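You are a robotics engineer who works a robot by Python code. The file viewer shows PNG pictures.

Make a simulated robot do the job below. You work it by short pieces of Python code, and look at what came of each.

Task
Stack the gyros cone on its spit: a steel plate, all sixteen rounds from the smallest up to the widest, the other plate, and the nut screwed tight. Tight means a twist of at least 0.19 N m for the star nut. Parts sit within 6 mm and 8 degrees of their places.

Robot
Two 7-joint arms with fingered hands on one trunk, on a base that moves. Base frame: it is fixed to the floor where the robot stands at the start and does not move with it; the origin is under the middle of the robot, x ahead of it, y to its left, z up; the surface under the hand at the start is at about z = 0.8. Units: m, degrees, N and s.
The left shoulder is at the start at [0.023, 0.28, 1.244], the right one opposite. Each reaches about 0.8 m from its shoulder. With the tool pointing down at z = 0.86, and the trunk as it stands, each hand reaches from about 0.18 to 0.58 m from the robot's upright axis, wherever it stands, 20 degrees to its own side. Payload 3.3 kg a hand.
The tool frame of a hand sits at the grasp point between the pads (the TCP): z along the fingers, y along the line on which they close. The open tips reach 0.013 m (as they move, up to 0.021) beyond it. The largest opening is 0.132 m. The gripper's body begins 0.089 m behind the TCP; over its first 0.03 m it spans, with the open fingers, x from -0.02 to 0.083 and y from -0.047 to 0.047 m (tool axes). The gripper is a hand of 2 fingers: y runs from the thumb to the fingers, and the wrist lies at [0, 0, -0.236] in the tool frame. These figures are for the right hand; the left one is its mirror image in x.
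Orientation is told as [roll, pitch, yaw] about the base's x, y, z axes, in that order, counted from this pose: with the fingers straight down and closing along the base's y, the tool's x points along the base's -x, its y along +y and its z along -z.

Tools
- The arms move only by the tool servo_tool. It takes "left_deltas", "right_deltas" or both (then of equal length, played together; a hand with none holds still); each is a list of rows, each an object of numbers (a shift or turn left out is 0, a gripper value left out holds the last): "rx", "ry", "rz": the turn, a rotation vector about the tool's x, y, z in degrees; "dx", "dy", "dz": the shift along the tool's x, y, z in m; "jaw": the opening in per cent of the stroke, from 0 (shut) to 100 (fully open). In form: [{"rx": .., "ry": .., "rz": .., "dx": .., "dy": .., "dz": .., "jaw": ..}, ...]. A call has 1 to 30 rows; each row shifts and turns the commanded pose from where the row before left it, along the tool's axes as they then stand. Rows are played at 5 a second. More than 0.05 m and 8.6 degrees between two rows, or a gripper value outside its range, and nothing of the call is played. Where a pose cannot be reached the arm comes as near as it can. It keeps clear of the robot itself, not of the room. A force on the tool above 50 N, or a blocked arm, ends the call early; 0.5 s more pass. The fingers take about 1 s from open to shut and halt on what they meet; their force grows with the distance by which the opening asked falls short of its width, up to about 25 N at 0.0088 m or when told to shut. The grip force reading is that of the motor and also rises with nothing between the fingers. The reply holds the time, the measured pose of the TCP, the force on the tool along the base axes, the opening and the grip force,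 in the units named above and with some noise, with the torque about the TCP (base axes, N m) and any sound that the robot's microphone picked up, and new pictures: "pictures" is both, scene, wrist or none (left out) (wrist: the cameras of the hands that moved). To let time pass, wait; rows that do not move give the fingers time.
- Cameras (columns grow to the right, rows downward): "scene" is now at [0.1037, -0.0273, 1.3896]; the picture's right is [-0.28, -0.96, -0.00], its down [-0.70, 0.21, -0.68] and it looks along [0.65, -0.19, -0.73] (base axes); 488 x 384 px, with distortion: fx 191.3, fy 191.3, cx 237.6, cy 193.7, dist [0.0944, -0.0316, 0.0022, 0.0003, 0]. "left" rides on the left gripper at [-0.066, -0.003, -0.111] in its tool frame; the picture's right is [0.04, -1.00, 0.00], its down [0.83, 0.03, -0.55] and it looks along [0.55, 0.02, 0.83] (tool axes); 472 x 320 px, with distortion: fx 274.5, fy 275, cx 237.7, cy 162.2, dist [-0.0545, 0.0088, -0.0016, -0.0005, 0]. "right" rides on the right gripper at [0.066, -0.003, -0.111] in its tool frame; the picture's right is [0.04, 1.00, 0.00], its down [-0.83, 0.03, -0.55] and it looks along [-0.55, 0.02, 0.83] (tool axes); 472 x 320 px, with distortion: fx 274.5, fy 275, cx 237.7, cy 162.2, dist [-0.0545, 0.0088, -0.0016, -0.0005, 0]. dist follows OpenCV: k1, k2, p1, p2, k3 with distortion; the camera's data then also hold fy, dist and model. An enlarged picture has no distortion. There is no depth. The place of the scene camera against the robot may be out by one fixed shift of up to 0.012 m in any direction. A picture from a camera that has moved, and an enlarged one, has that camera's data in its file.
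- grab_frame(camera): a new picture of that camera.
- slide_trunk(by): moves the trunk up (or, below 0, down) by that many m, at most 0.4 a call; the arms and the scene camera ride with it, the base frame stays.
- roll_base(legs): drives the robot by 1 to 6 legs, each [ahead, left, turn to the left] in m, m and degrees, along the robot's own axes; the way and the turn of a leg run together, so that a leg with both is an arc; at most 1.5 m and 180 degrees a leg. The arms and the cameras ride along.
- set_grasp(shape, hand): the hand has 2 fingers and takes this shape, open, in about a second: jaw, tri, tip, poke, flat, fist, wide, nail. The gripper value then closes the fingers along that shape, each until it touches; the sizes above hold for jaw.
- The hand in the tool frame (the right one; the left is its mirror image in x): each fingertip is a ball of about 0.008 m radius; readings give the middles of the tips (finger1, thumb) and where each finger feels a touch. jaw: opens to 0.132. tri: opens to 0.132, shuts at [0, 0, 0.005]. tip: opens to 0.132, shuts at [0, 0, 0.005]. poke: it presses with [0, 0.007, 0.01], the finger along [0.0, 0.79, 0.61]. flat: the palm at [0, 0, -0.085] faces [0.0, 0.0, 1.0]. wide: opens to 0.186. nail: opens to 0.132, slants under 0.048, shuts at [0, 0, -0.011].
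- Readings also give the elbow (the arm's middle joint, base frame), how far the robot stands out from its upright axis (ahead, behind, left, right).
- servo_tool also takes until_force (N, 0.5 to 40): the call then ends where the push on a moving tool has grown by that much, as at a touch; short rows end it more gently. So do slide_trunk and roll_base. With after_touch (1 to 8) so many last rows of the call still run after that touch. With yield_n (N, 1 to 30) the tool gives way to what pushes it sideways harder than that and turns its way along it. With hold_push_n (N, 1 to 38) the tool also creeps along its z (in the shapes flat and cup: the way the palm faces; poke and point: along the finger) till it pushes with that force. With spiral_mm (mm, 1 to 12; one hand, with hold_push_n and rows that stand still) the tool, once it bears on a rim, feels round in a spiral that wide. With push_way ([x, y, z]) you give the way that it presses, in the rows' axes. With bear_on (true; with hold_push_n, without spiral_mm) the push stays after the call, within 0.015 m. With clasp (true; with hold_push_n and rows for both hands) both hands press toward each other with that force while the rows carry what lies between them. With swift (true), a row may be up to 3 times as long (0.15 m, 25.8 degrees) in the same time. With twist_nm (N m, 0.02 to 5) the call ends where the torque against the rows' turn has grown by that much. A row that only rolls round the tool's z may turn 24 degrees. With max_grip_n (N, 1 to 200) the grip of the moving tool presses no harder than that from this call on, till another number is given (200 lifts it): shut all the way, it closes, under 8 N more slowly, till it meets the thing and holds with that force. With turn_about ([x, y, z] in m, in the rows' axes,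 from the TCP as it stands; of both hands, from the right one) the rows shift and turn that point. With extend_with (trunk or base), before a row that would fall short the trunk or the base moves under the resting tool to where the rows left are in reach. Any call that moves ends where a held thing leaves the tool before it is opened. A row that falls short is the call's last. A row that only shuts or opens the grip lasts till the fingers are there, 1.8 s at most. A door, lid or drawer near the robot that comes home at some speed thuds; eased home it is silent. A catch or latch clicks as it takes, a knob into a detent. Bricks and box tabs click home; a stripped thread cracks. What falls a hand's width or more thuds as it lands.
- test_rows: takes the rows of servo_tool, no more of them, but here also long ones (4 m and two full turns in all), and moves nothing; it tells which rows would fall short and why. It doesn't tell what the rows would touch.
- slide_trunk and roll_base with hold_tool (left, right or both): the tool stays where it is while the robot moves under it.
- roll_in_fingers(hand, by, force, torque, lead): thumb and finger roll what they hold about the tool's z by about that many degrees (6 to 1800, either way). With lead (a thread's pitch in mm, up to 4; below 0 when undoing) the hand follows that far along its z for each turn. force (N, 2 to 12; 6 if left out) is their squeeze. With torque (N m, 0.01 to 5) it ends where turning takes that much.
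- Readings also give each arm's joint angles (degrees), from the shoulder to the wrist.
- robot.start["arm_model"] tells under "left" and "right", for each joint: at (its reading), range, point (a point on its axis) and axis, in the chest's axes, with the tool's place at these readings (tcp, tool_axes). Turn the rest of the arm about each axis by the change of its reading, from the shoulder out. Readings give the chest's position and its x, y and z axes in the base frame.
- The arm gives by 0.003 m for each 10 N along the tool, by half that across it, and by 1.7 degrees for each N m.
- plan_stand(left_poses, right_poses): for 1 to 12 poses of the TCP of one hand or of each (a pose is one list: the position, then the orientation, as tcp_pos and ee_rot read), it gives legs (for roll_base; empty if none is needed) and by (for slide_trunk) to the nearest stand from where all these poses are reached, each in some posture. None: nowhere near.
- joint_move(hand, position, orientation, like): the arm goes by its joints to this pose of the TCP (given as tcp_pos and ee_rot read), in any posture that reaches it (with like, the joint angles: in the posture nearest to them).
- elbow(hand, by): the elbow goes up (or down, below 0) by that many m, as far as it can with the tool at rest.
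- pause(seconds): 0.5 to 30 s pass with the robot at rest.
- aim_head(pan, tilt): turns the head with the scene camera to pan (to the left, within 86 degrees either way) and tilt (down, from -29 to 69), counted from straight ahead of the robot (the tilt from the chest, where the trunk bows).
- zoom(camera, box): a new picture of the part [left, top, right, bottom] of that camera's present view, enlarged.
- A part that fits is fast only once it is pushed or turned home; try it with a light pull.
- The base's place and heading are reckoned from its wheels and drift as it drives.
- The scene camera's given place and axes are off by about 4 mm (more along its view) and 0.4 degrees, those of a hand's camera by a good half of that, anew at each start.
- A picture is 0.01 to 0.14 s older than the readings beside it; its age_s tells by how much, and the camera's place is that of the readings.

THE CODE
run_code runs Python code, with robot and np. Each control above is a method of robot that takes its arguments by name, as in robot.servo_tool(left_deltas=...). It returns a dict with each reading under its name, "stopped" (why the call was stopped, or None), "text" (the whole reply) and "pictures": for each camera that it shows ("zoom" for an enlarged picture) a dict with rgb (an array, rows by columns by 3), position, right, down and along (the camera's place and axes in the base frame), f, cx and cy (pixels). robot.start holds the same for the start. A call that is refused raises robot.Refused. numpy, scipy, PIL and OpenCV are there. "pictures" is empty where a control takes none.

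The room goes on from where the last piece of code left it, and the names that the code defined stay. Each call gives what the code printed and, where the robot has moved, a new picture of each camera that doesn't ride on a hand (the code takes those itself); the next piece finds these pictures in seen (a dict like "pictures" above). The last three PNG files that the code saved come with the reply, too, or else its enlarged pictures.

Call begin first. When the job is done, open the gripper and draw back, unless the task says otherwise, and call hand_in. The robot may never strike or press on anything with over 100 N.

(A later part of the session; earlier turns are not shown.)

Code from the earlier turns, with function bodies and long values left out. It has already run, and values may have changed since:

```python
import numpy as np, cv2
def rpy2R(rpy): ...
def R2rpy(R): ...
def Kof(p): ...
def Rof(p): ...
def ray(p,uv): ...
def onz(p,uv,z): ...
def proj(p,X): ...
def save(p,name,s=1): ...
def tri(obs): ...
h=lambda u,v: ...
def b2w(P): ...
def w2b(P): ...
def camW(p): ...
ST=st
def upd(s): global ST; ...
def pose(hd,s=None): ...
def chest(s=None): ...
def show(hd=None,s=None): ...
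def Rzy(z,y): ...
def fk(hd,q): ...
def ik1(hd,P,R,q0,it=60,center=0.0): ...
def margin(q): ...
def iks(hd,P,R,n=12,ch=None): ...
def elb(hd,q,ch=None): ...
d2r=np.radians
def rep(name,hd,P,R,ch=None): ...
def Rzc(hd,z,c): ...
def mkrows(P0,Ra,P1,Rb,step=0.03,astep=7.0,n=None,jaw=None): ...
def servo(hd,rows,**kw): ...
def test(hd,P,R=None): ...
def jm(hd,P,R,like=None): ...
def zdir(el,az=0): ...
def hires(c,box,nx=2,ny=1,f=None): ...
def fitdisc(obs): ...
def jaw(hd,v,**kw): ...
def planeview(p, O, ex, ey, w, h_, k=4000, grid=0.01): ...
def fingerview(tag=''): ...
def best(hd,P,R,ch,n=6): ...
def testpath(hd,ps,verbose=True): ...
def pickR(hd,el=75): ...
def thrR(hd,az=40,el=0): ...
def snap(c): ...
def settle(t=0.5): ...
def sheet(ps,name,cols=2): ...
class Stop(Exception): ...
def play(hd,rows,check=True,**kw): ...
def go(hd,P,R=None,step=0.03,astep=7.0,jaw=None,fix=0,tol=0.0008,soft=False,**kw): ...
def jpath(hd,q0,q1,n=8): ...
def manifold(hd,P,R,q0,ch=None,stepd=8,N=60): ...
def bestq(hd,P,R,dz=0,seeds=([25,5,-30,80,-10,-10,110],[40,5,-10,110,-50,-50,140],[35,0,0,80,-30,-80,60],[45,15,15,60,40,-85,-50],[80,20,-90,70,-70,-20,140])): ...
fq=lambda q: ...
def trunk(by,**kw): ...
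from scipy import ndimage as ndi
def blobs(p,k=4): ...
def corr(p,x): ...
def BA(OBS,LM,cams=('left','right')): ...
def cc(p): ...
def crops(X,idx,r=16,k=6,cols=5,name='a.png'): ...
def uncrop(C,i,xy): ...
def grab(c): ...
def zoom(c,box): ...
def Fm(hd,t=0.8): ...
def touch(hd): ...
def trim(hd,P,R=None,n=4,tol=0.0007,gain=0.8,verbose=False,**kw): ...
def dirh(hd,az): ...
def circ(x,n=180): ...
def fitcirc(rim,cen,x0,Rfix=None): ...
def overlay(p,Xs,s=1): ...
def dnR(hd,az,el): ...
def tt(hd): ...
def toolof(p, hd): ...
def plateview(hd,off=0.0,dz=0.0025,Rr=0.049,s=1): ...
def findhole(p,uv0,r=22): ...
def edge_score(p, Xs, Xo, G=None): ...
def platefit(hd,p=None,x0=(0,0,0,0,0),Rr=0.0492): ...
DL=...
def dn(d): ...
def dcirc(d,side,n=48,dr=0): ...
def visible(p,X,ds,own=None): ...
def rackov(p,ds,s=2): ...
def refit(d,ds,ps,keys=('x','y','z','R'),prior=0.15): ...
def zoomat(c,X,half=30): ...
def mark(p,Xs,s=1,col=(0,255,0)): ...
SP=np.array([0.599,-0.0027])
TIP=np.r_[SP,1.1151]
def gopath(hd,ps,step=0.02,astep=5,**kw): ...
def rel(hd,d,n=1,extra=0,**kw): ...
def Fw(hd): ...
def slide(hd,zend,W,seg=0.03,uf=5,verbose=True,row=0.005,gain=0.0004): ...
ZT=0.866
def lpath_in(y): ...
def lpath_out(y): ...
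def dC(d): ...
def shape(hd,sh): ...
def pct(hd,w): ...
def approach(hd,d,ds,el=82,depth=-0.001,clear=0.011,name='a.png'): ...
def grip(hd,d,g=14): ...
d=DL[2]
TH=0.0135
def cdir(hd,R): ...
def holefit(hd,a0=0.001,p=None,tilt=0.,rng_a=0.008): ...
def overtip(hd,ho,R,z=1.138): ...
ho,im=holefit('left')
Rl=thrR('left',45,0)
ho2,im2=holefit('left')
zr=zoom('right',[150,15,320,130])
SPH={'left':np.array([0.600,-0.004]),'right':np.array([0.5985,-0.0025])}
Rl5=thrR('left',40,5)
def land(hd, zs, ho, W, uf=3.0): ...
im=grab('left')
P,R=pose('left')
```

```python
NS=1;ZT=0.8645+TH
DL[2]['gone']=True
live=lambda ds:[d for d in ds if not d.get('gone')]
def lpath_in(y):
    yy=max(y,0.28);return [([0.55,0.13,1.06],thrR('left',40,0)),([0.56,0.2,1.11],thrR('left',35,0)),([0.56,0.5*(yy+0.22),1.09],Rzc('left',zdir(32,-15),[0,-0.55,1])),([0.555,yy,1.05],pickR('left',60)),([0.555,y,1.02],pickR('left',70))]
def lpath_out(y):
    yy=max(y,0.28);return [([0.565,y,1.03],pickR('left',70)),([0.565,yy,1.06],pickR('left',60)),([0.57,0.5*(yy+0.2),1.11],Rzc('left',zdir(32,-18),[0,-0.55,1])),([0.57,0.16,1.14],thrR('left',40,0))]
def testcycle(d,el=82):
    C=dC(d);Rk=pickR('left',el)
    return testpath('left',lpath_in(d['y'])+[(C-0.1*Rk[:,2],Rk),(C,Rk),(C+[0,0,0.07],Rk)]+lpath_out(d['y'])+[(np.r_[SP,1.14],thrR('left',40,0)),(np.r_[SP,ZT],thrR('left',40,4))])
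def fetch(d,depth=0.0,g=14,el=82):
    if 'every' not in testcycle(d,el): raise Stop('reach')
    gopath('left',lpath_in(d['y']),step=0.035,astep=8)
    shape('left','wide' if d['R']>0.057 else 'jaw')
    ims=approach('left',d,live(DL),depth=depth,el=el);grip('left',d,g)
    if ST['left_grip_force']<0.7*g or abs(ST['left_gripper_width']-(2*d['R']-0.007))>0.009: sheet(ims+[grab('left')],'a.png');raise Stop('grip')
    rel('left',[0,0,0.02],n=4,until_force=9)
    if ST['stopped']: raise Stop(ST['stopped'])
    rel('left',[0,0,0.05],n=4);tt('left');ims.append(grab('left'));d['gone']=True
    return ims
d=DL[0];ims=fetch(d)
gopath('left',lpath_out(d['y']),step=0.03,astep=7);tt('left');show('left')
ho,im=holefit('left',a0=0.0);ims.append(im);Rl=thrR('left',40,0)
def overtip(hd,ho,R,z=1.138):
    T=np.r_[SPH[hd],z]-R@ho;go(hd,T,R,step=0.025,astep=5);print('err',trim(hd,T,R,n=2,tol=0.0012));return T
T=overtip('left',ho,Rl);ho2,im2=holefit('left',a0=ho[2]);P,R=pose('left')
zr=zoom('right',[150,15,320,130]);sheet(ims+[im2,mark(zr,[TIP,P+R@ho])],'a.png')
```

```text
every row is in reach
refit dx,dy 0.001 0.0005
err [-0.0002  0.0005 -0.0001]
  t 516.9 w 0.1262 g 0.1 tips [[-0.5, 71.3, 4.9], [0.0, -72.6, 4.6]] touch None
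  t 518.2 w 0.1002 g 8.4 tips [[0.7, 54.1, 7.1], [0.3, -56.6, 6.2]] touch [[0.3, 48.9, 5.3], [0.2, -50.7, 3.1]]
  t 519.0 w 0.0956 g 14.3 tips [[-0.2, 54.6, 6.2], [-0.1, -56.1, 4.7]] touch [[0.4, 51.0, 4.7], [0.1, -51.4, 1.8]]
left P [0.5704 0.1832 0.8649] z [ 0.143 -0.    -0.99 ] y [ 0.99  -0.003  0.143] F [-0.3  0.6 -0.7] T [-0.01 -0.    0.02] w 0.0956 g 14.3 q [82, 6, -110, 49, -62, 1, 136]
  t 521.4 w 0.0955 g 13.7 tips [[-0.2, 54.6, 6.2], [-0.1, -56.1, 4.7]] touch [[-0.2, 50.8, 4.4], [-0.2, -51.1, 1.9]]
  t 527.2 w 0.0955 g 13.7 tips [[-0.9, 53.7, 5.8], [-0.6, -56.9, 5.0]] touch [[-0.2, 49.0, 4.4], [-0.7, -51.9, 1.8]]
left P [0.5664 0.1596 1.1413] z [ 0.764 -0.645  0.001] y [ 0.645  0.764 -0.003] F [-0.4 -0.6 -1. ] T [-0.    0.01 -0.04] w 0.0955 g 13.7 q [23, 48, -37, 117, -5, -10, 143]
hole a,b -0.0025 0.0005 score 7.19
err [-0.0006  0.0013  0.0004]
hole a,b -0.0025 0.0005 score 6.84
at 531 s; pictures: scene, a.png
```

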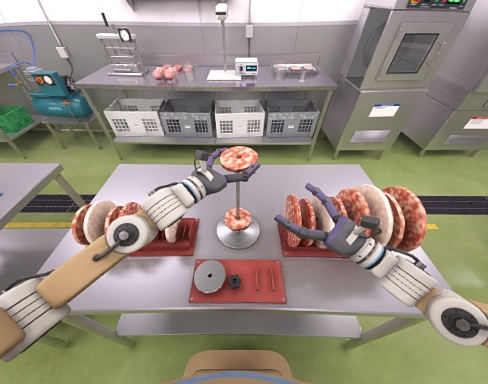

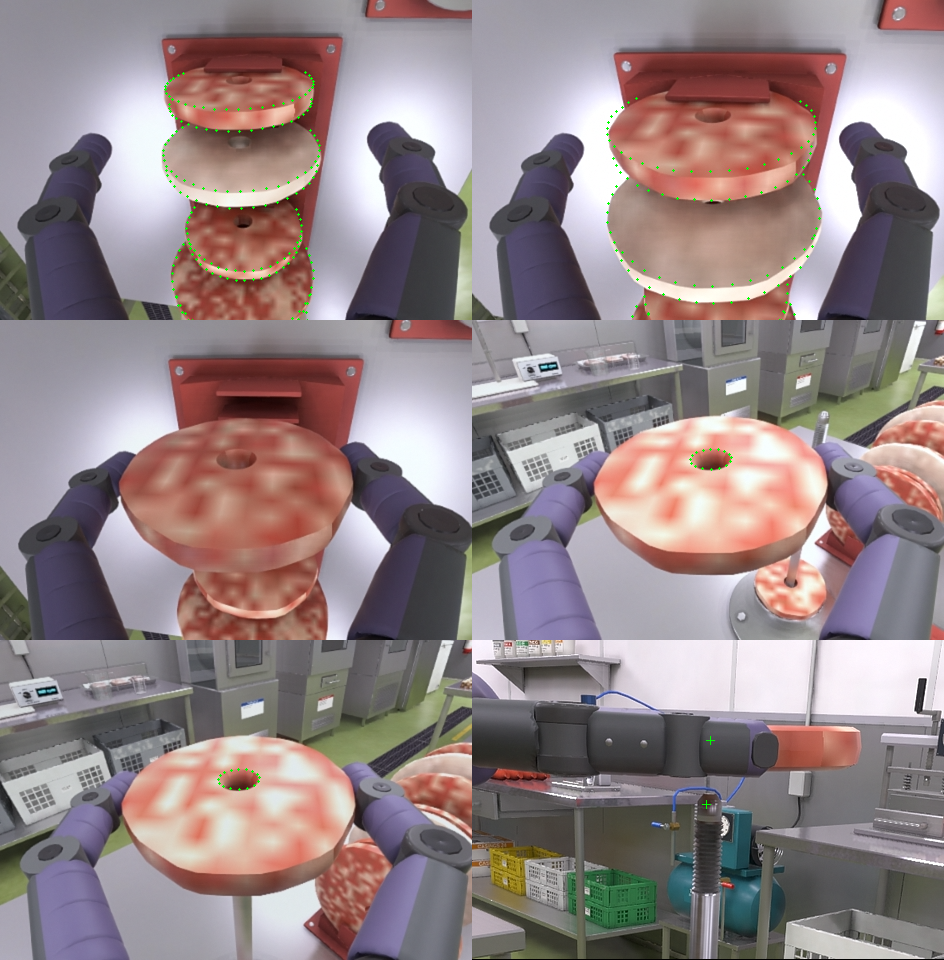

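```python
def discframe(hd,P,R,x):
    c=cdir(hd,R);e1=R[:,2]*np.cos(d2r(x[3]))-c*np.sin(d2r(x[3]));e2=R[:,1]*np.cos(d2r(x[4]))+c*np.sin(d2r(x[4]));nn=np.cross(e1,e2);nn*=np.sign(nn@c)/np.linalg.norm(nn);e2=np.cross(nn,e1)*np.sign(np.cross(nn,e1)@e2)
    return P+x[0]*R[:,2]+x[1]*R[:,1]+x[2]*c,e1,e2,nn
def ringpts(C,e1,e2,r,t): return C+r*(np.cos(t)[:,None]*e1+np.sin(t)[:,None]*e2)
def esc(p,G,X,Xo,w=1.0,cap=70):
    a=proj(p,X);b=proj(p,Xo);n=b-a;n/=np.linalg.norm(n,axis=1)[:,None]+1e-9
    H,W=G.shape[:2];ok=(a[:,0]>2)&(a[:,0]<W-3)&(a[:,1]>2)&(a[:,1]<H-3)
    q=np.r_[a+w*n,a-w*n];v=np.stack([ndi.map_coordinates(G[...,k],[q[:,1],q[:,0]],order=1,mode='nearest') for k in range(3)],1)
    return (np.sqrt(np.minimum(np.linalg.norm(v[:len(a)]-v[len(a):],axis=1),cap))*ok).sum()/max(ok.sum(),1)
def discfit(hd,Rr,a0=0.001,p=None,tilt0=0.,rng_a=0.008):
    p=p or grab(hd);P,R=toolof(p,hd);G=p['rgb'].astype(np.float32);G2=cv2.GaussianBlur(G,(0,0),1.5)
    ho,_=holefit(hd,a0,p,tilt0,rng_a);H0=P+R@ho;c=cdir(hd,R);v=(H0-p['position']);v/=np.linalg.norm(v)
    t=np.linspace(0,2*np.pi,72,endpoint=False);tn=np.linspace(np.pi-0.8,np.pi+0.8,24)
    def mk(s_,tilt,roll):
        Cc=H0+s_*v-P;return np.array([Cc@R[:,2],Cc@R[:,1],Cc@c,tilt,roll])
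    def sc(x):
        C,e1,e2,nn=discframe(hd,P,R,x);top=C+nn*TH/2;bot=C-nn*TH/2
        return esc(p,G2,ringpts(top,e1,e2,Rr,t),ringpts(top,e1,e2,Rr+.002,t),2.5,120)+0.4*esc(p,G2,ringpts(bot,e1,e2,Rr,tn),ringpts(bot,e1,e2,Rr+.002,tn),2.5,120)
    b,s_,tl=max((sc(mk(s_,tl,0)),s_,tl) for s_ in np.arange(-0.007,0.0071,0.001) for tl in tilt0+np.arange(-6,8.1,1))
    b,s_,tl,ro=max((sc(mk(s_+i,tl+j,k)),s_+i,tl+j,k) for i in(-.0005,0,.0005) for j in(-.5,0,.5) for k in(-2,-1,0,1,2))
    x=mk(s_,tl,ro);C,e1,e2,nn=discframe(hd,P,R,x);print('disc a,b,h',(x[:3]*1000).round(1),'tilt,roll',x[3:],'score',round(b,2))
    return R.T@(C-P),x,overlay(p,np.r_[ringpts(C+nn*TH/2,e1,e2,Rr,t),ringpts(C+nn*TH/2,e1,e2,0.009,t[::4])],1)
def sideview(hd,x,Rr,box=[130,15,340,157]):
    ob='right' if hd=='left' else 'left';z=zoom(ob,box);P,R=pose(hd);C,e1,e2,nn=discframe(hd,P,R,x);t=np.linspace(-1.2,1.2,13)
    im=overlay(z,np.r_[ringpts(C+nn*TH/2,e1,e2,Rr,t),ringpts(C-nn*TH/2,e1,e2,Rr,t)]);z2=dict(z);z2['rgb']=im;return mark(z2,[TIP,C],col=(0,0,255))
ho,x,im=discfit('left',d['R'],a0=-0.002)
sheet([im,sideview('left',x,d['R'])],'a.png')
```

```text
hole a,b -0.0025 0.0005 score 6.92
disc a,b,h [ 3.9  0.6 -3.9] tilt,roll [-3. -1.] score 11.23
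at 531 s; pictures: a.png
```

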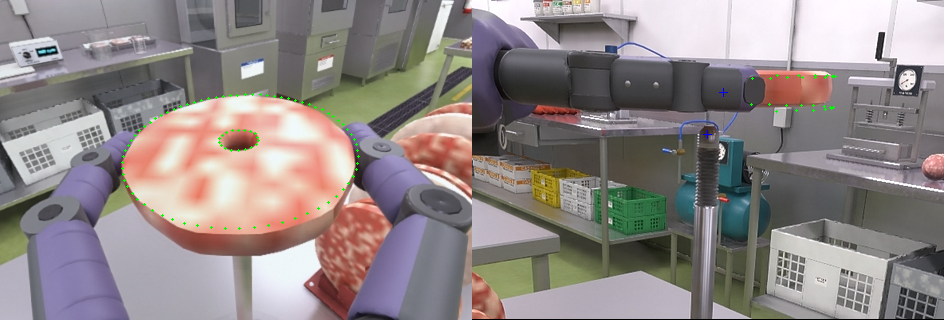

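```python
def discfit2(hd,Rr,a0=0.001,tilt0=0.,rng_a=0.008,box=None):
    ob='right' if hd=='left' else 'left'
    p=grab(hd);P,R=toolof(p,hd);q0=grab(ob);uv=proj(q0,[P+(a0+0.4*Rr)*R[:,2]])[0];hw=max(75,1.25*Rr/0.3*275+15);hh=hw*320/472
    u=np.clip(uv[0],hw,472-hw);v_=np.clip(uv[1]+10,hh,320-hh);z=zoom(ob,[u-hw,v_-hh,u+hw,v_+hh])
    G2=cv2.GaussianBlur(p['rgb'].astype(np.float32),(0,0),1.5);Gz=cv2.GaussianBlur(z['rgb'].astype(np.float32),(0,0),1.0)
    ho,_=holefit(hd,a0,p,tilt0,rng_a);H0=P+R@ho;c=cdir(hd,R);v=(H0-p['position']);v/=np.linalg.norm(v)
    t=np.linspace(0,2*np.pi,72,endpoint=False);sg=np.sign((z['position']-P)@R[:,1]);ts=sg*np.linspace(0.1,1.0,20)
    def mk(s_,tilt,roll=0):
        Cc=H0+s_*v-P;return np.array([Cc@R[:,2],Cc@R[:,1],Cc@c,tilt,roll])
    def sc(x):
        C,e1,e2,nn=discframe(hd,P,R,x);top=C+nn*TH/2;bot=C-nn*TH/2
        A=ringpts(top,e1,e2,Rr,ts);B=ringpts(bot,e1,e2,Rr,ts)
        return 0.6*esc(p,G2,ringpts(top,e1,e2,Rr-.0005,t),ringpts(top,e1,e2,Rr+.002,t),3,120)+0.5*(esc(z,Gz,A,A+.002*nn,2.5,100)+esc(z,Gz,B,B-.002*nn,2.5,100))
    b,s_,tl=max((sc(mk(s_,tl)),s_,tl) for s_ in np.arange(-0.007,0.0071,0.001) for tl in tilt0+np.arange(-6,8.1,1))
    b,s_,tl=max((sc(mk(s_+i,tl+j)),s_+i,tl+j) for i in(-.0005,0,.0005) for j in(-.5,0,.5))
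    x=mk(s_,tl);C,e1,e2,nn=discframe(hd,P,R,x);print('disc a,b,h',(x[:3]*1000).round(1),'tilt',x[3],'score',round(b,2))
    im1=overlay(p,np.r_[ringpts(C+nn*TH/2,e1,e2,Rr,t),ringpts(C+nn*TH/2,e1,e2,0.009,t[::4])],1);ts=sg*np.linspace(0,1.0,8)
    z2=dict(z);z2['rgb']=overlay(z,np.r_[ringpts(C+nn*TH/2,e1,e2,Rr,ts),ringpts(C-nn*TH/2,e1,e2,Rr,ts)])
    return R.T@(C-P),x,[im1,mark(z2,[TIP,C],col=(0,0,255))]
def place(hd,d,ho,R,W,ims,az=40,el_end=4):
    global ZT,NS
    r=slide(hd,(np.r_[SP,1.09]-R@ho)[2],W,seg=0.025,uf=3.5+0.3*W);ims.append(grab(hd))
    if r!='end': sheet(ims,'a.png');raise Stop('thread '+r)
    zc=ZT+TH/2
    if zc+0.03<1.08:
        r=slide(hd,zc+0.03,W,seg=0.06,uf=5,row=0.005,verbose=False)
        if r!='end': sheet(ims,'a.png');raise Stop('slide '+r)
    if zc<0.9:
        P,_=pose(hd);R5=thrR(hd,az,el_end);go(hd,P-[0,0,0.01],R5,step=0.005,astep=2,until_force=6)
    z=land(hd,zc,ho,W);print('landed',round(z,4),'expected',round(zc,4));ims.append(grab(hd))
    if abs(z-zc)>0.006: sheet(ims,'a.png');raise Stop('land')
    jaw(hd,pct(hd,2*d['R']+0.03),max_grip_n=200);ZT+=TH;NS+=1
    P,_=pose(hd);go(hd,P+[0,0,0.03],step=0.015);go(hd,P+[0,0,0.06]-0.07*dirh(hd,az),step=0.025);ims.append(grab(hd))
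ho,x,ims=discfit2('left',d['R'],a0=-0.002)
T=overtip('left',ho,Rl);place('left',d,ho,Rl,1.0,ims);ims.append(zoom('right',[150,170,320,285]));sheet(ims,'a.png')
```

```text
hole a,b -0.0025 0.0005 score 6.92
disc a,b,h [-2.1  0.5 -0.3] tilt -2.0 score 13.15
err [0.0006 0.001  0.    ]
[ 0.6014 -0.0044  1.1142] [-0.2  0.2 -1.2] 0.0955 14.2 
[ 0.601  -0.004   1.0898] [ 0.   0.9 -0.9] 0.0956 13.9 
 land 0.8858 [0.2 0.1 0.6]
landed 0.8858 expected 0.8848
at 551 s; pictures: scene, a.png
```

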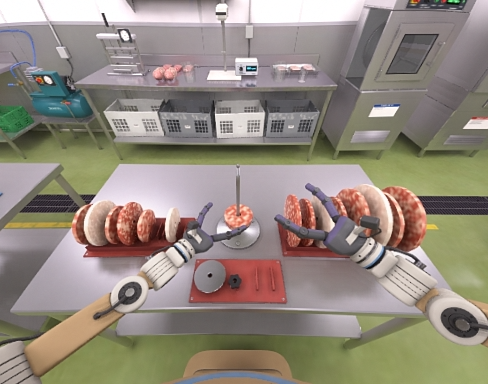

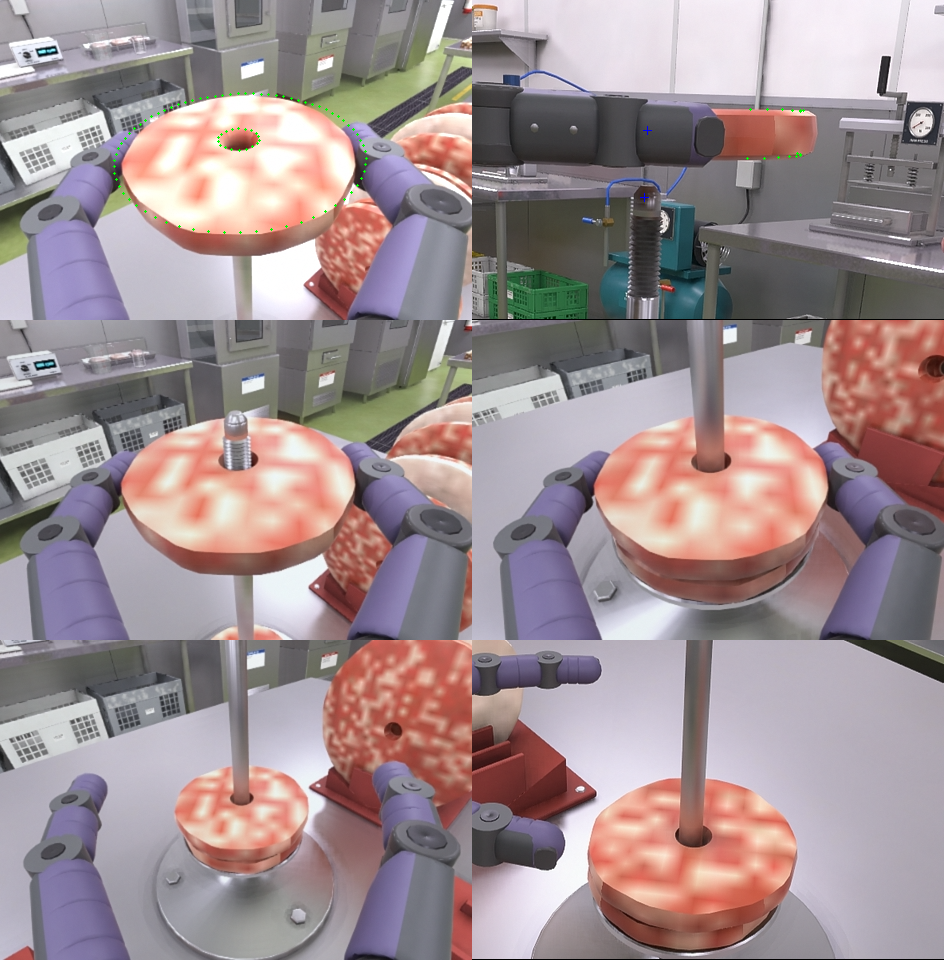

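```python
def cycle(d,depth=0.0,g=14,a0=None,el=82,stop=False):
    global ho,x,ims,Rl
    W=1050*np.pi*d['R']**2*TH*9.81
    ims=fetch(d,depth=depth,g=g,el=el)[1:]
    gopath('left',lpath_out(d['y']),step=0.03,astep=7);tt('left');show('left');Rl=thrR('left',40,0)
    a0=-depth if a0 is None else a0
    T=np.r_[SPH['left'],1.14]-a0*Rl[:,2];go('left',T,Rl,step=0.025)
    ho,x,i2=discfit2('left',d['R'],a0=a0);ims+=i2
    if stop or abs(x[3])>8: sheet(ims,'a.png');raise Stop('look')
    overtip('left',ho,Rl);place('left',d,ho,Rl,W,ims);sheet(ims[:5]+ims[-1:],'a.png')
cycle(DL[3]);print(NS,ZT)
```

```text
every row is in reach
refit dx,dy -0.0005 0.001
err [-0.0011 -0.0001  0.001 ]
  t 566.3 w 0.1318 g 0.0 tips [[0.7, 73.8, 5.1], [0.4, -73.5, 4.4]] touch None
  t 567.8 w 0.1072 g 5.2 tips [[-0.8, 59.0, 5.9], [-0.8, -61.8, 5.7]] touch [[-0.3, 54.5, 5.3], [-0.1, -56.3, 2.4]]
  t 568.6 w 0.1049 g 13.2 tips [[-0.8, 59.0, 5.9], [0.3, -60.8, 5.4]] touch [[0.2, 54.4, 5.1], [-0.3, -54.5, 2.5]]
left P [0.5701 0.3221 0.869 ] z [ 0.137  0.    -0.991] y [0.991 0.002 0.137] F [-1.1 -1.  -0.4] T [ 0.    0.05 -0.01] w 0.1049 g 13.2 q [82, 26, -109, 56, -60, 2, 123]
  t 571.2 w 0.1043 g 14.1 tips [[-0.8, 59.0, 5.9], [0.0, -59.9, 5.0]] touch [[-0.1, 53.6, 4.6], [0.1, -54.6, 1.1]]
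  t 575.7 w 0.1039 g 14.2 tips [[-0.8, 59.0, 5.9], [0.0, -59.9, 5.0]] touch [[0.2, 54.2, 4.6], [0.2, -55.1, 2.1]]
left P [0.5708 0.1627 1.141 ] z [ 0.765 -0.644  0.004] y [0.644 0.765 0.004] F [-0.5  0.2 -1.6] T [0.02 0.04 0.  ] w 0.1039 g 14.2 q [52, 59, -80, 116, 20, -10, 152]
hole a,b -0.001 0.0015 score 7.21
disc a,b,h [ 0.7  1.5 -1. ] tilt -3.0 score 11.93
err [-0.0008  0.0002 -0.0002]
[ 0.5998 -0.0045  1.1144] [-0.  -0.4 -0.1] 0.1038 13.9 
[ 0.5976 -0.0045  1.0932] [2.6 0.2 0.6] 0.1037 14.3 
[ 0.5992 -0.0055  1.0885] [-0.5  0.   0.2] 0.1034 14.3 
 land 0.8982 [-0.2  0.2  2.4]
landed 0.8982 expected 0.8982
3 0.9049999999999999
at 600 s; pictures: scene, a.png
```

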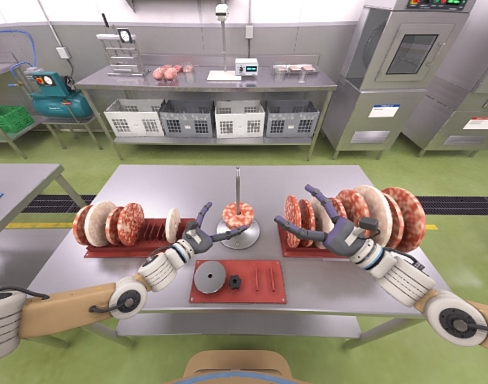

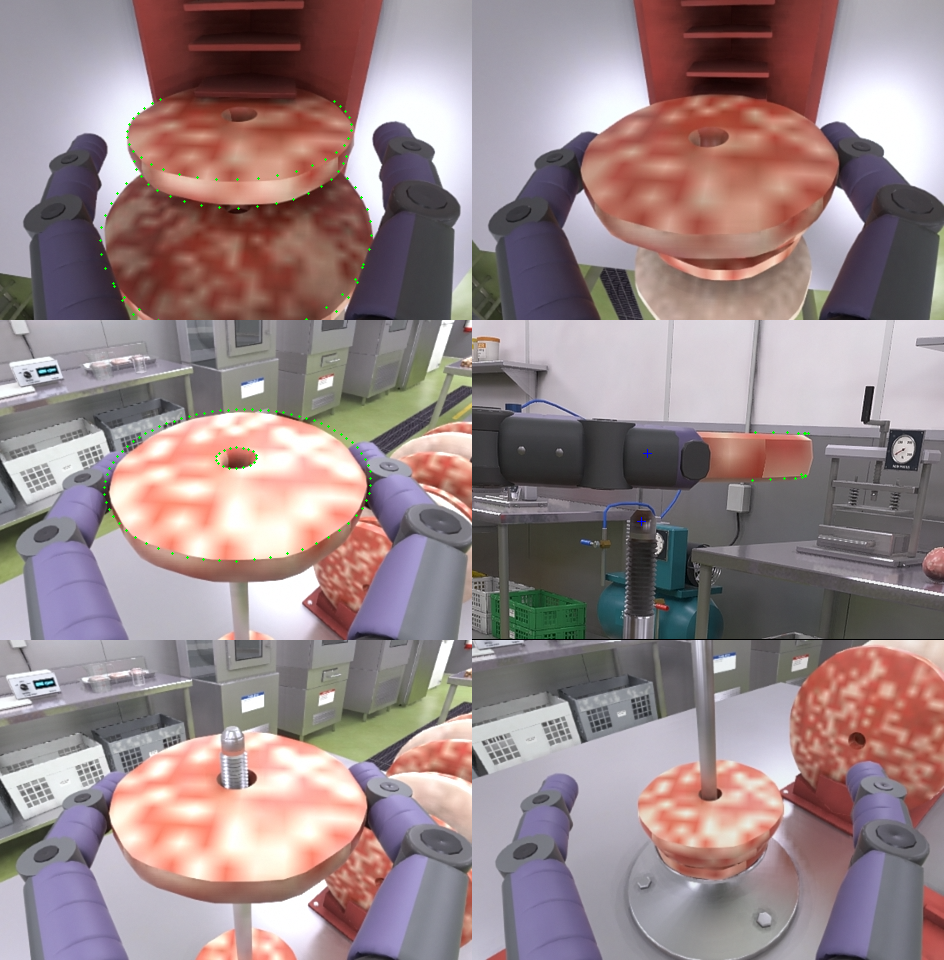

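```python
cycle(DL[1],depth=0.0,g=16);print(NS,ZT)
```

```text
every row is in reach
refit dx,dy 0.001 0.0015
err [ 0.0007 -0.0001 -0.    ]
  t 619.2 w 0.1355 g 0.0 tips [[0.5, 79.2, 2.7], [-1.0, -80.6, 1.9]] touch None
  t 620.4 w 0.119 g 13.5 tips [[-0.1, 62.1, 6.6], [-0.2, -66.0, 6.1]] touch [[-0.1, 58.9, -0.9], [0.0, -60.1, 1.8]]
  t 621.0 w 0.1162 g 16.8 tips [[-0.1, 62.1, 6.6], [-0.4, -65.1, 5.9]] touch [[0.1, 58.4, 0.4], [0.0, -60.4, 1.0]]
left P [0.5725 0.2307 0.8727] z [ 0.136 -0.001 -0.991] y [0.991 0.007 0.136] F [-1.3 -0.7  0. ] T [ 0.01  0.01 -0.01] w 0.1162 g 16.8 q [84, 14, -111, 56, -62, 2, 135]
  t 623.4 w 0.1162 g 15.4 tips [[-0.1, 62.1, 6.6], [-0.4, -65.1, 5.9]] touch [[0.0, 57.5, 0.5], [0.4, -59.8, 2.6]]
  t 627.8 w 0.1155 g 15.5 tips [[-0.1, 62.1, 6.6], [-0.4, -65.1, 5.9]] touch [[0.1, 56.6, 0.2], [0.3, -60.1, 1.9]]
left P [0.5703 0.1601 1.1368] z [ 0.763 -0.647 -0.   ] y [0.647 0.763 0.003] F [-0.8 -0.7 -0.6] T [0.03 0.03 0.01] w 0.1155 g 15.5 q [27, 51, -43, 116, -2, -10, 144]
hole a,b 0.0015 0.0 score 7.56
disc a,b,h [ 0.2 -0.   0.8] tilt -1.0 score 13.08
err [-0.0007 -0.0009 -0.    ]
[ 0.5984 -0.0038  1.1144] [-0.1  0.6 -0.1] 0.1155 15.9 
[ 0.5983 -0.0034  1.0896] [2.6 0.5 1.4] 0.1157 16.9 
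 land 0.9123 [0.4 0.4 1.3]
landed 0.9123 expected 0.9117
4 0.9184999999999999
at 650 s; pictures: scene, a.png
```

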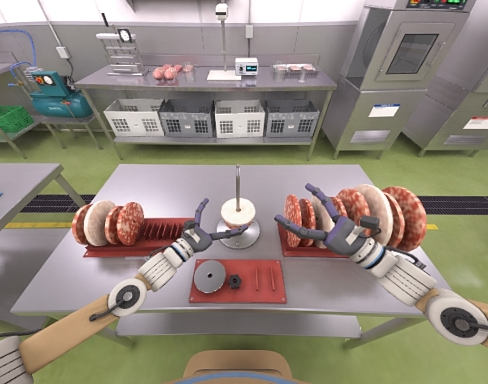

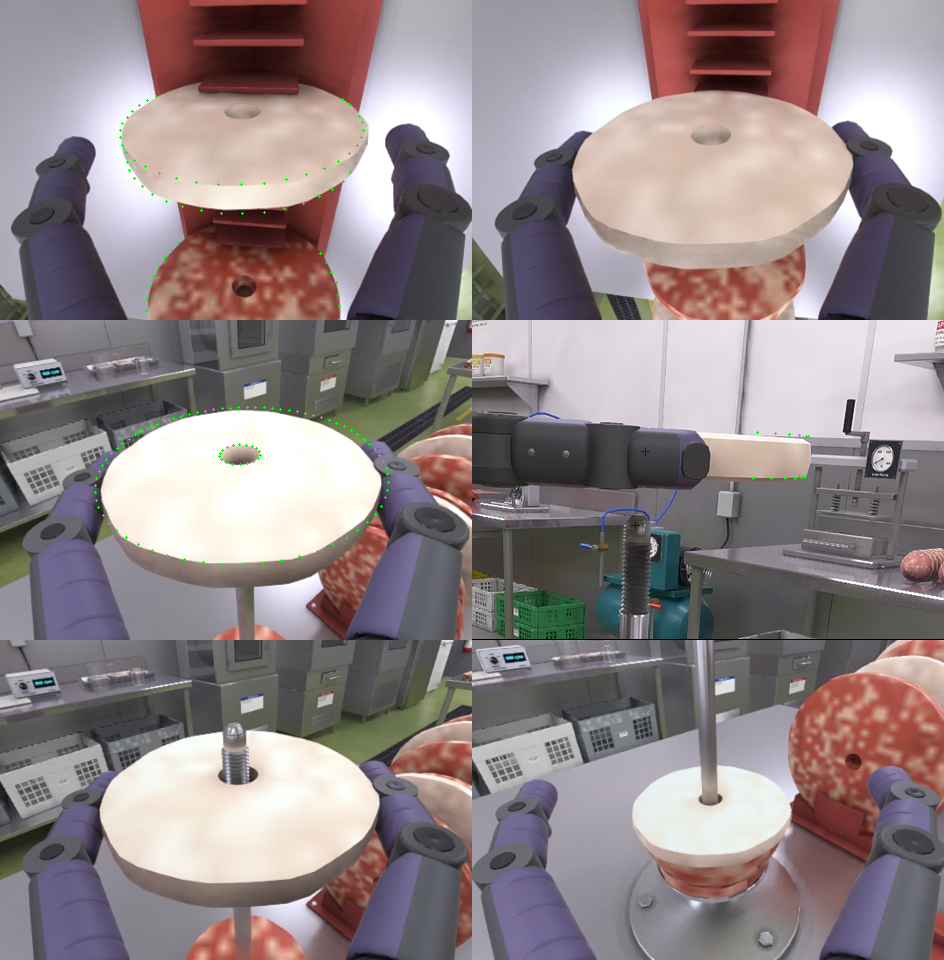

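```python
cycle(DL[5],depth=-0.002,g=18);print(NS,ZT)
```

```text
every row is in reach
refit dx,dy 0.0005 0.002
err [ 0.0004 -0.0003  0.0008]
  t 664.4 w 0.146 g 0.1 tips [[0.3, 83.1, 1.4], [0.7, -83.4, 0.3]] touch [None, [0.2, -50.9, -45.7]]
  t 665.5 w 0.13 g 8.4 tips [[0.7, 71.3, 5.7], [0.3, -75.9, 3.9]] touch [[0.2, 57.0, -28.1], [-0.5, -62.0, -24.9]]
  t 666.4 w 0.1279 g 16.1 tips [[0.8, 66.7, 7.6], [-0.2, -72.0, 5.2]] touch [[-0.3, 60.7, -4.3], [0.2, -61.1, -24.1]]
left P [0.5742 0.4157 0.8784] z [ 0.144 -0.003 -0.99 ] y [0.99  0.006 0.144] F [-1.1 -0.4  2.2] T [-0.05  0.02  0.  ] w 0.1279 g 16.1 q [80, 33, -100, 44, -64, 4, 103]
  t 668.7 w 0.1251 g 18.0 tips [[0.1, 65.6, 7.7], [0.0, -70.5, 4.8]] touch [[-0.2, 61.1, -4.4], [0.2, -60.3, -23.3]]
  t 673.3 w 0.125 g 17.6 tips [[0.1, 65.6, 7.7], [0.0, -70.5, 4.8]] touch [[0.0, 61.2, -3.1], [0.0, -59.5, -23.0]]
left P [0.5676 0.1581 1.1386] z [ 0.762 -0.648  0.   ] y [ 0.648  0.762 -0.002] F [ 0.3  0.1 -2. ] T [-0.01 -0.04 -0.02] w 0.125 g 17.6 q [56, 59, -86, 116, 22, -11, 152]
hole a,b 0.0045 -0.001 score 7.75
disc a,b,h [-0.3 -1.   2.7] tilt 1.0 score 12.53
err [ 0.0004 -0.0001  0.0003]
[ 0.5992 -0.0029  1.1116] [0.1 1.2 0.8] 0.125 17.6 
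[ 0.5993 -0.0029  1.0867] [-0.5 -0.1 -1. ] 0.125 17.7 
 land 0.9285 [ 0.2 -0.   0. ]
 land 0.9272 [-0.  -0.1  1.9]
landed 0.9272 expected 0.9252
5 0.9319999999999998
at 696 s; pictures: scene, a.png
```

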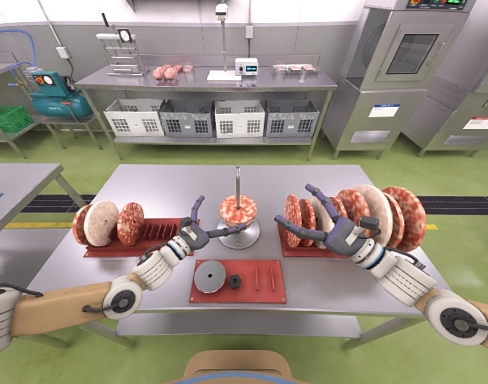

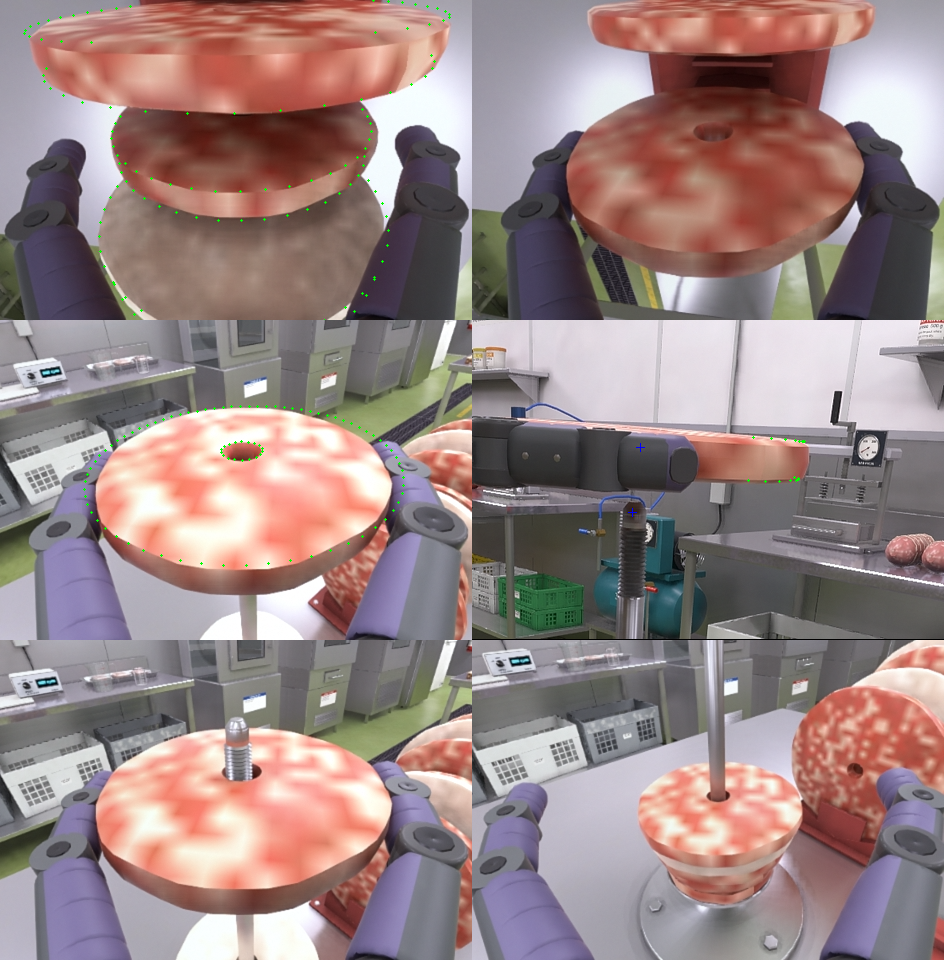

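```python
def cycle(d,depth=0.0,g=14,a0=None,el=82,stop=False,tilt0=0):
    global ho,x,ims,Rl,W
    W=1050*np.pi*d['R']**2*TH*9.81
    ims=fetch(d,depth=depth,g=g,el=el)[1:]
    gopath('left',lpath_out(d['y']),step=0.03,astep=7);tt('left');show('left');Rl=thrR('left',40,0)
    a0=-depth if a0 is None else a0
    T=np.r_[SPH['left'],1.145]-a0*Rl[:,2];go('left',T,Rl,step=0.03)
    ho,x,i2=discfit2('left',d['R'],a0=a0,tilt0=tilt0);ims+=i2
    if stop or abs(x[3])>10: sheet(ims,'a.png');raise Stop('look')
    if x[3]>3: Rl=thrR('left',40,-x[3])
    overtip('left',ho,Rl);place('left',d,ho,Rl,W,ims);sheet(ims[:6]+ims[-2:],'a.png')
ZT=0.933
cycle(DL[7],depth=-0.010,g=20,tilt0=3);print(NS,ZT)
```

```text
every row is in reach
refit dx,dy 0.0 0.0005
err [-0.0001 -0.0004  0.0006]
  t 710.4 w 0.1568 g 0.0 tips [[-0.6, 87.2, -2.8], [0.3, -87.1, -2.6]] touch None
  t 711.5 w 0.1313 g 8.1 tips [[0.3, 74.3, 3.8], [0.2, -74.8, 4.1]] touch [[0.1, 68.8, 2.9], [-0.7, -64.7, -15.9]]
  t 712.4 w 0.1289 g 16.3 tips [[0.3, 72.9, 4.9], [-1.0, -72.4, 5.3]] touch [[-1.0, 66.8, 4.7], [0.3, -62.7, -15.6]]
left P [0.571  0.5073 0.8915] z [ 0.136  0.004 -0.991] y [ 0.991 -0.006  0.136] F [-0.6  0.8  4.2] T [-0.03 -0.07 -0.01] w 0.1289 g 16.3 q [81, 28, -127, 18, -56, 34, 96]
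  t 715.0 w 0.1288 g 20.1 tips [[1.2, 71.1, 6.6], [0.4, -70.5, 6.7]] touch [[0.0, 66.3, 5.7], [-0.6, -62.1, -14.8]]
  t 720.2 w 0.1288 g 20.0 tips [[1.2, 71.1, 6.6], [0.4, -70.5, 6.7]] touch [[-0.4, 65.7, 5.5], [0.7, -65.1, 5.0]]
left P [0.5716 0.1589 1.1381] z [ 0.769 -0.639  0.005] y [0.639 0.769 0.001] F [-0.5  0.1 -0.9] T [ 0.   -0.01 -0.01] w 0.1288 g 20.0 q [53, 59, -82, 116, 21, -11, 151]
hole a,b 0.0135 0.0015 score 7.59
disc a,b,h [10.   1.4  1.2] tilt 2.0 score 12.71
err [-0.0002 -0.0005  0.0011]
[0.5908 0.0009 1.1141] [0.4 2.3 1.9] 0.1287 20.5 
[0.5899 0.0031 1.0871] [0.5 0.2 0.4] 0.1287 19.9 
 land 0.9417 [-0.1 -0.1  0. ]
 land 0.9415 [ 0.2 -0.   0.6]
landed 0.9415 expected 0.9398
6 0.9465
at 742 s; pictures: scene, a.png
```

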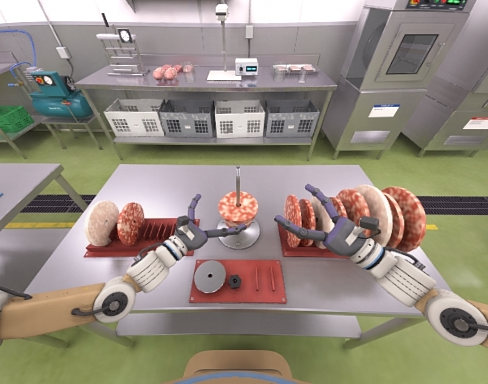

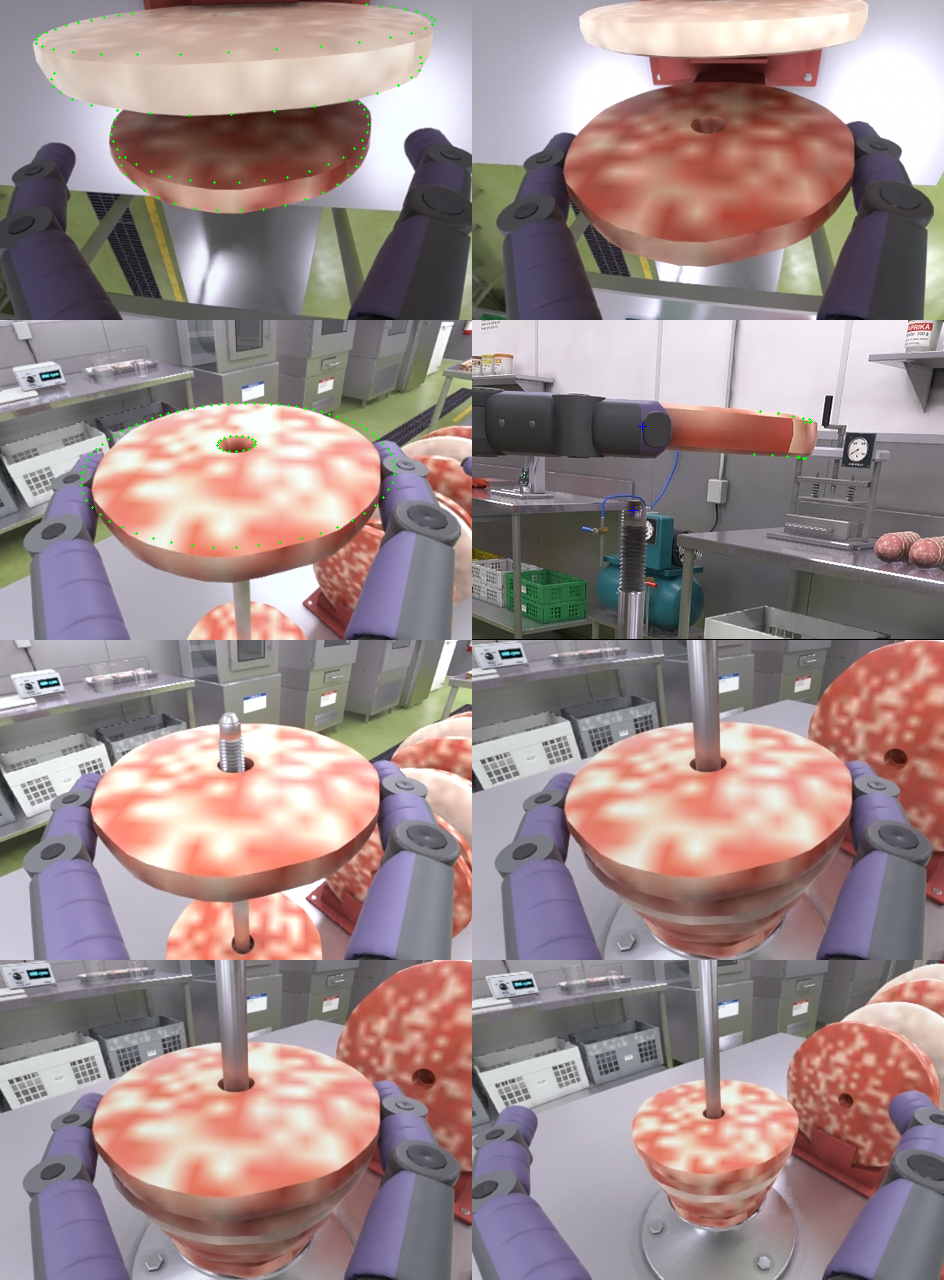

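```python
ZT=0.9475
cycle(DL[4],depth=-0.012,g=22,tilt0=3);print(NS,ZT)
```

```text
every row is in reach
refit dx,dy -0.0005 -0.0005
err [-0.0002  0.0006  0.0007]
  t 756.9 w 0.1639 g 0.1 tips [[0.5, 90.2, -5.0], [0.5, -92.4, -6.5]] touch None
  t 758.2 w 0.1431 g 7.9 tips [[0.2, 77.4, 2.5], [0.3, -80.0, 0.9]] touch [[0.0, 65.0, -23.5], [-0.3, -66.2, -22.2]]
  t 759.1 w 0.1296 g 15.3 tips [[0.3, 75.1, 3.4], [0.0, -77.1, 3.1]] touch [[-0.5, 70.8, 5.0], [-0.3, -67.2, -15.6]]
left P [0.5711 0.3664 0.8981] z [ 0.141  0.002 -0.99 ] y [ 0.99  -0.     0.141] F [-1.8  0.9  4.5] T [-0.03 -0.03 -0.01] w 0.1296 g 15.3 q [88, 32, -112, 59, -61, 6, 120]
Traceback (most recent call last):
  File "code97", line 3, in <module>
    cycle(DL[4],depth=-0.012,g=22,tilt0=3);print(NS,ZT)
    ~~~~~^^^^^^^^^^^^^^^^^^^^^^^^^^^^^^^^^
  File "code96", line 5, in cycle
    ims=fetch(d,depth=depth,g=g,el=el)[1:]
        ~~~~~^^^^^^^^^^^^^^^^^^^^^^^^^
  File "code90", line 17, in fetch
    if ST['left_grip_force']<0.7*g or abs(ST['left_gripper_width']-(2*d['R']-0.007))>0.009: sheet(ims+[grab('left')],'a.png');raise Stop('grip')
                                                                                                                              ^^^^^^^^^^^^^^^^^^
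Stop: grip
at 759 s; pictures: scene, a.png
```

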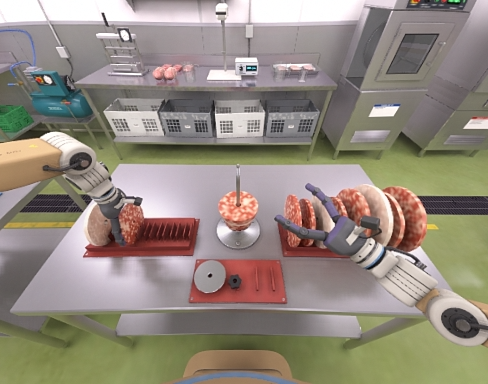

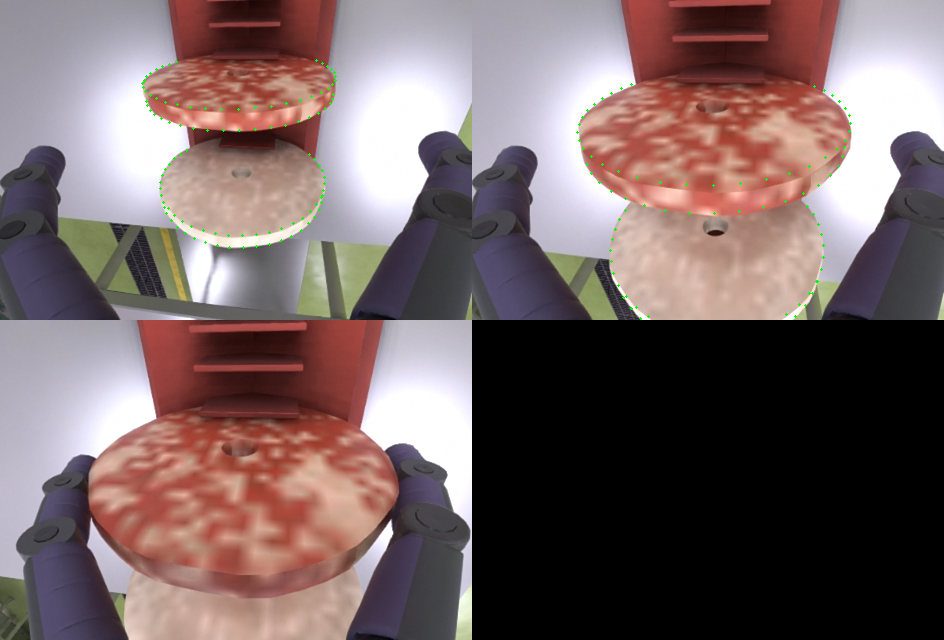

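```python
def grip(hd,d,g=14):
    servo(hd,[dict(jaw=pct(hd,2*d['R']-0.003))]);tt(hd);servo(hd,[dict(jaw=pct(hd,2*d['R']-0.04)),{},{},{},{}],max_grip_n=g);tt(hd);show(hd)
def rest(d,a0,tilt0=3):
    global ho,x,ims,Rl,W
    W=1050*np.pi*d['R']**2*TH*9.81
    gopath('left',lpath_out(d['y']),step=0.03,astep=7);tt('left');show('left');Rl=thrR('left',40,0)
    T=np.r_[SPH['left'],1.145]-a0*Rl[:,2];go('left',T,Rl,step=0.03)
    ho,x,i2=discfit2('left',d['R'],a0=a0,tilt0=tilt0);ims+=i2
    if abs(x[3])>10: sheet(ims,'a.png');raise Stop('look')
    if x[3]>3: Rl=thrR('left',40,-x[3])
    overtip('left',ho,Rl);place('left',d,ho,Rl,W,ims);sheet(ims[:4]+ims[-2:],'a.png')
d=DL[4];servo('left',[{},{},{}]);tt('left')
rel('left',[0,0,0.02],n=4,until_force=12);tt('left');show('left')
assert not ST['stopped'] and ST['left_grip_force']>14
rel('left',[0,0,0.05],n=4);tt('left');ims=[grab('left')];d['gone']=True
rest(d,0.012);print(NS,ZT)
```

```text
t 760.2 w 0.1287 g 22.1 tips [[0.5, 74.0, 4.8], [0.3, -75.2, 4.2]] touch [[-0.4, 69.1, 6.1], [-0.5, -69.3, 2.1]]
  t 761.4 w 0.1283 g 22.1 tips [[0.5, 74.0, 4.8], [0.3, -75.2, 4.2]] touch [[0.1, 68.9, 6.0], [0.0, -68.0, 1.9]]
left P [0.5705 0.3684 0.9156] z [ 0.141  0.002 -0.99 ] y [ 0.99  -0.     0.141] F [-0.2 -0.7 -2.8] T [-0.01 -0.02 -0.01] w 0.1283 g 22.1 q [90, 34, -111, 62, -64, 5, 121]
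  t 762.6 w 0.1283 g 22.1 tips [[0.5, 74.0, 4.8], [0.3, -75.2, 4.2]] touch [[-0.8, 68.5, 5.5], [0.0, -67.8, 0.6]]
  t 767.3 w 0.1282 g 22.1 tips [[-0.2, 72.8, 4.8], [-0.3, -74.1, 3.8]] touch [[0.1, 69.0, 6.2], [-0.2, -68.1, 1.6]]
left P [0.5719 0.164  1.1392] z [ 0.767 -0.641  0.003] y [ 0.641  0.767 -0.002] F [ 0.6 -0.7 -2.4] T [ 0.04  0.02 -0.04] w 0.1282 g 22.1 q [66, 59, -99, 116, 28, -12, 155]
hole a,b 0.0105 0.0005 score 7.49
disc a,b,h [11.8  0.5 -1.3] tilt 1.0 score 12.78
err [ 0.0004 -0.0005  0.0002]
[0.5904 0.0036 1.1181] [-0.5  3.8  0.8] 0.1283 22.1 
[0.5908 0.0054 1.117 ] [0.1 0.9 0.6] 0.1283 21.7 stopped in row 3 (left hand): the force on the tool changed 
[0.5904 0.0054 1.0914] [ 0.4  1.8 -1.2] 0.1283 22.0 
 land 0.9604 [-0.8  1.4 -2.3]
 land 0.9588 [-1.5  0.1 -2.2]
 land 0.9553 [-0.2  2.2 -0.3]
 land 0.955 [-0.5  1.1  0.3]
landed 0.955 expected 0.9543
7 0.961
at 793 s; pictures: scene, a.png
```

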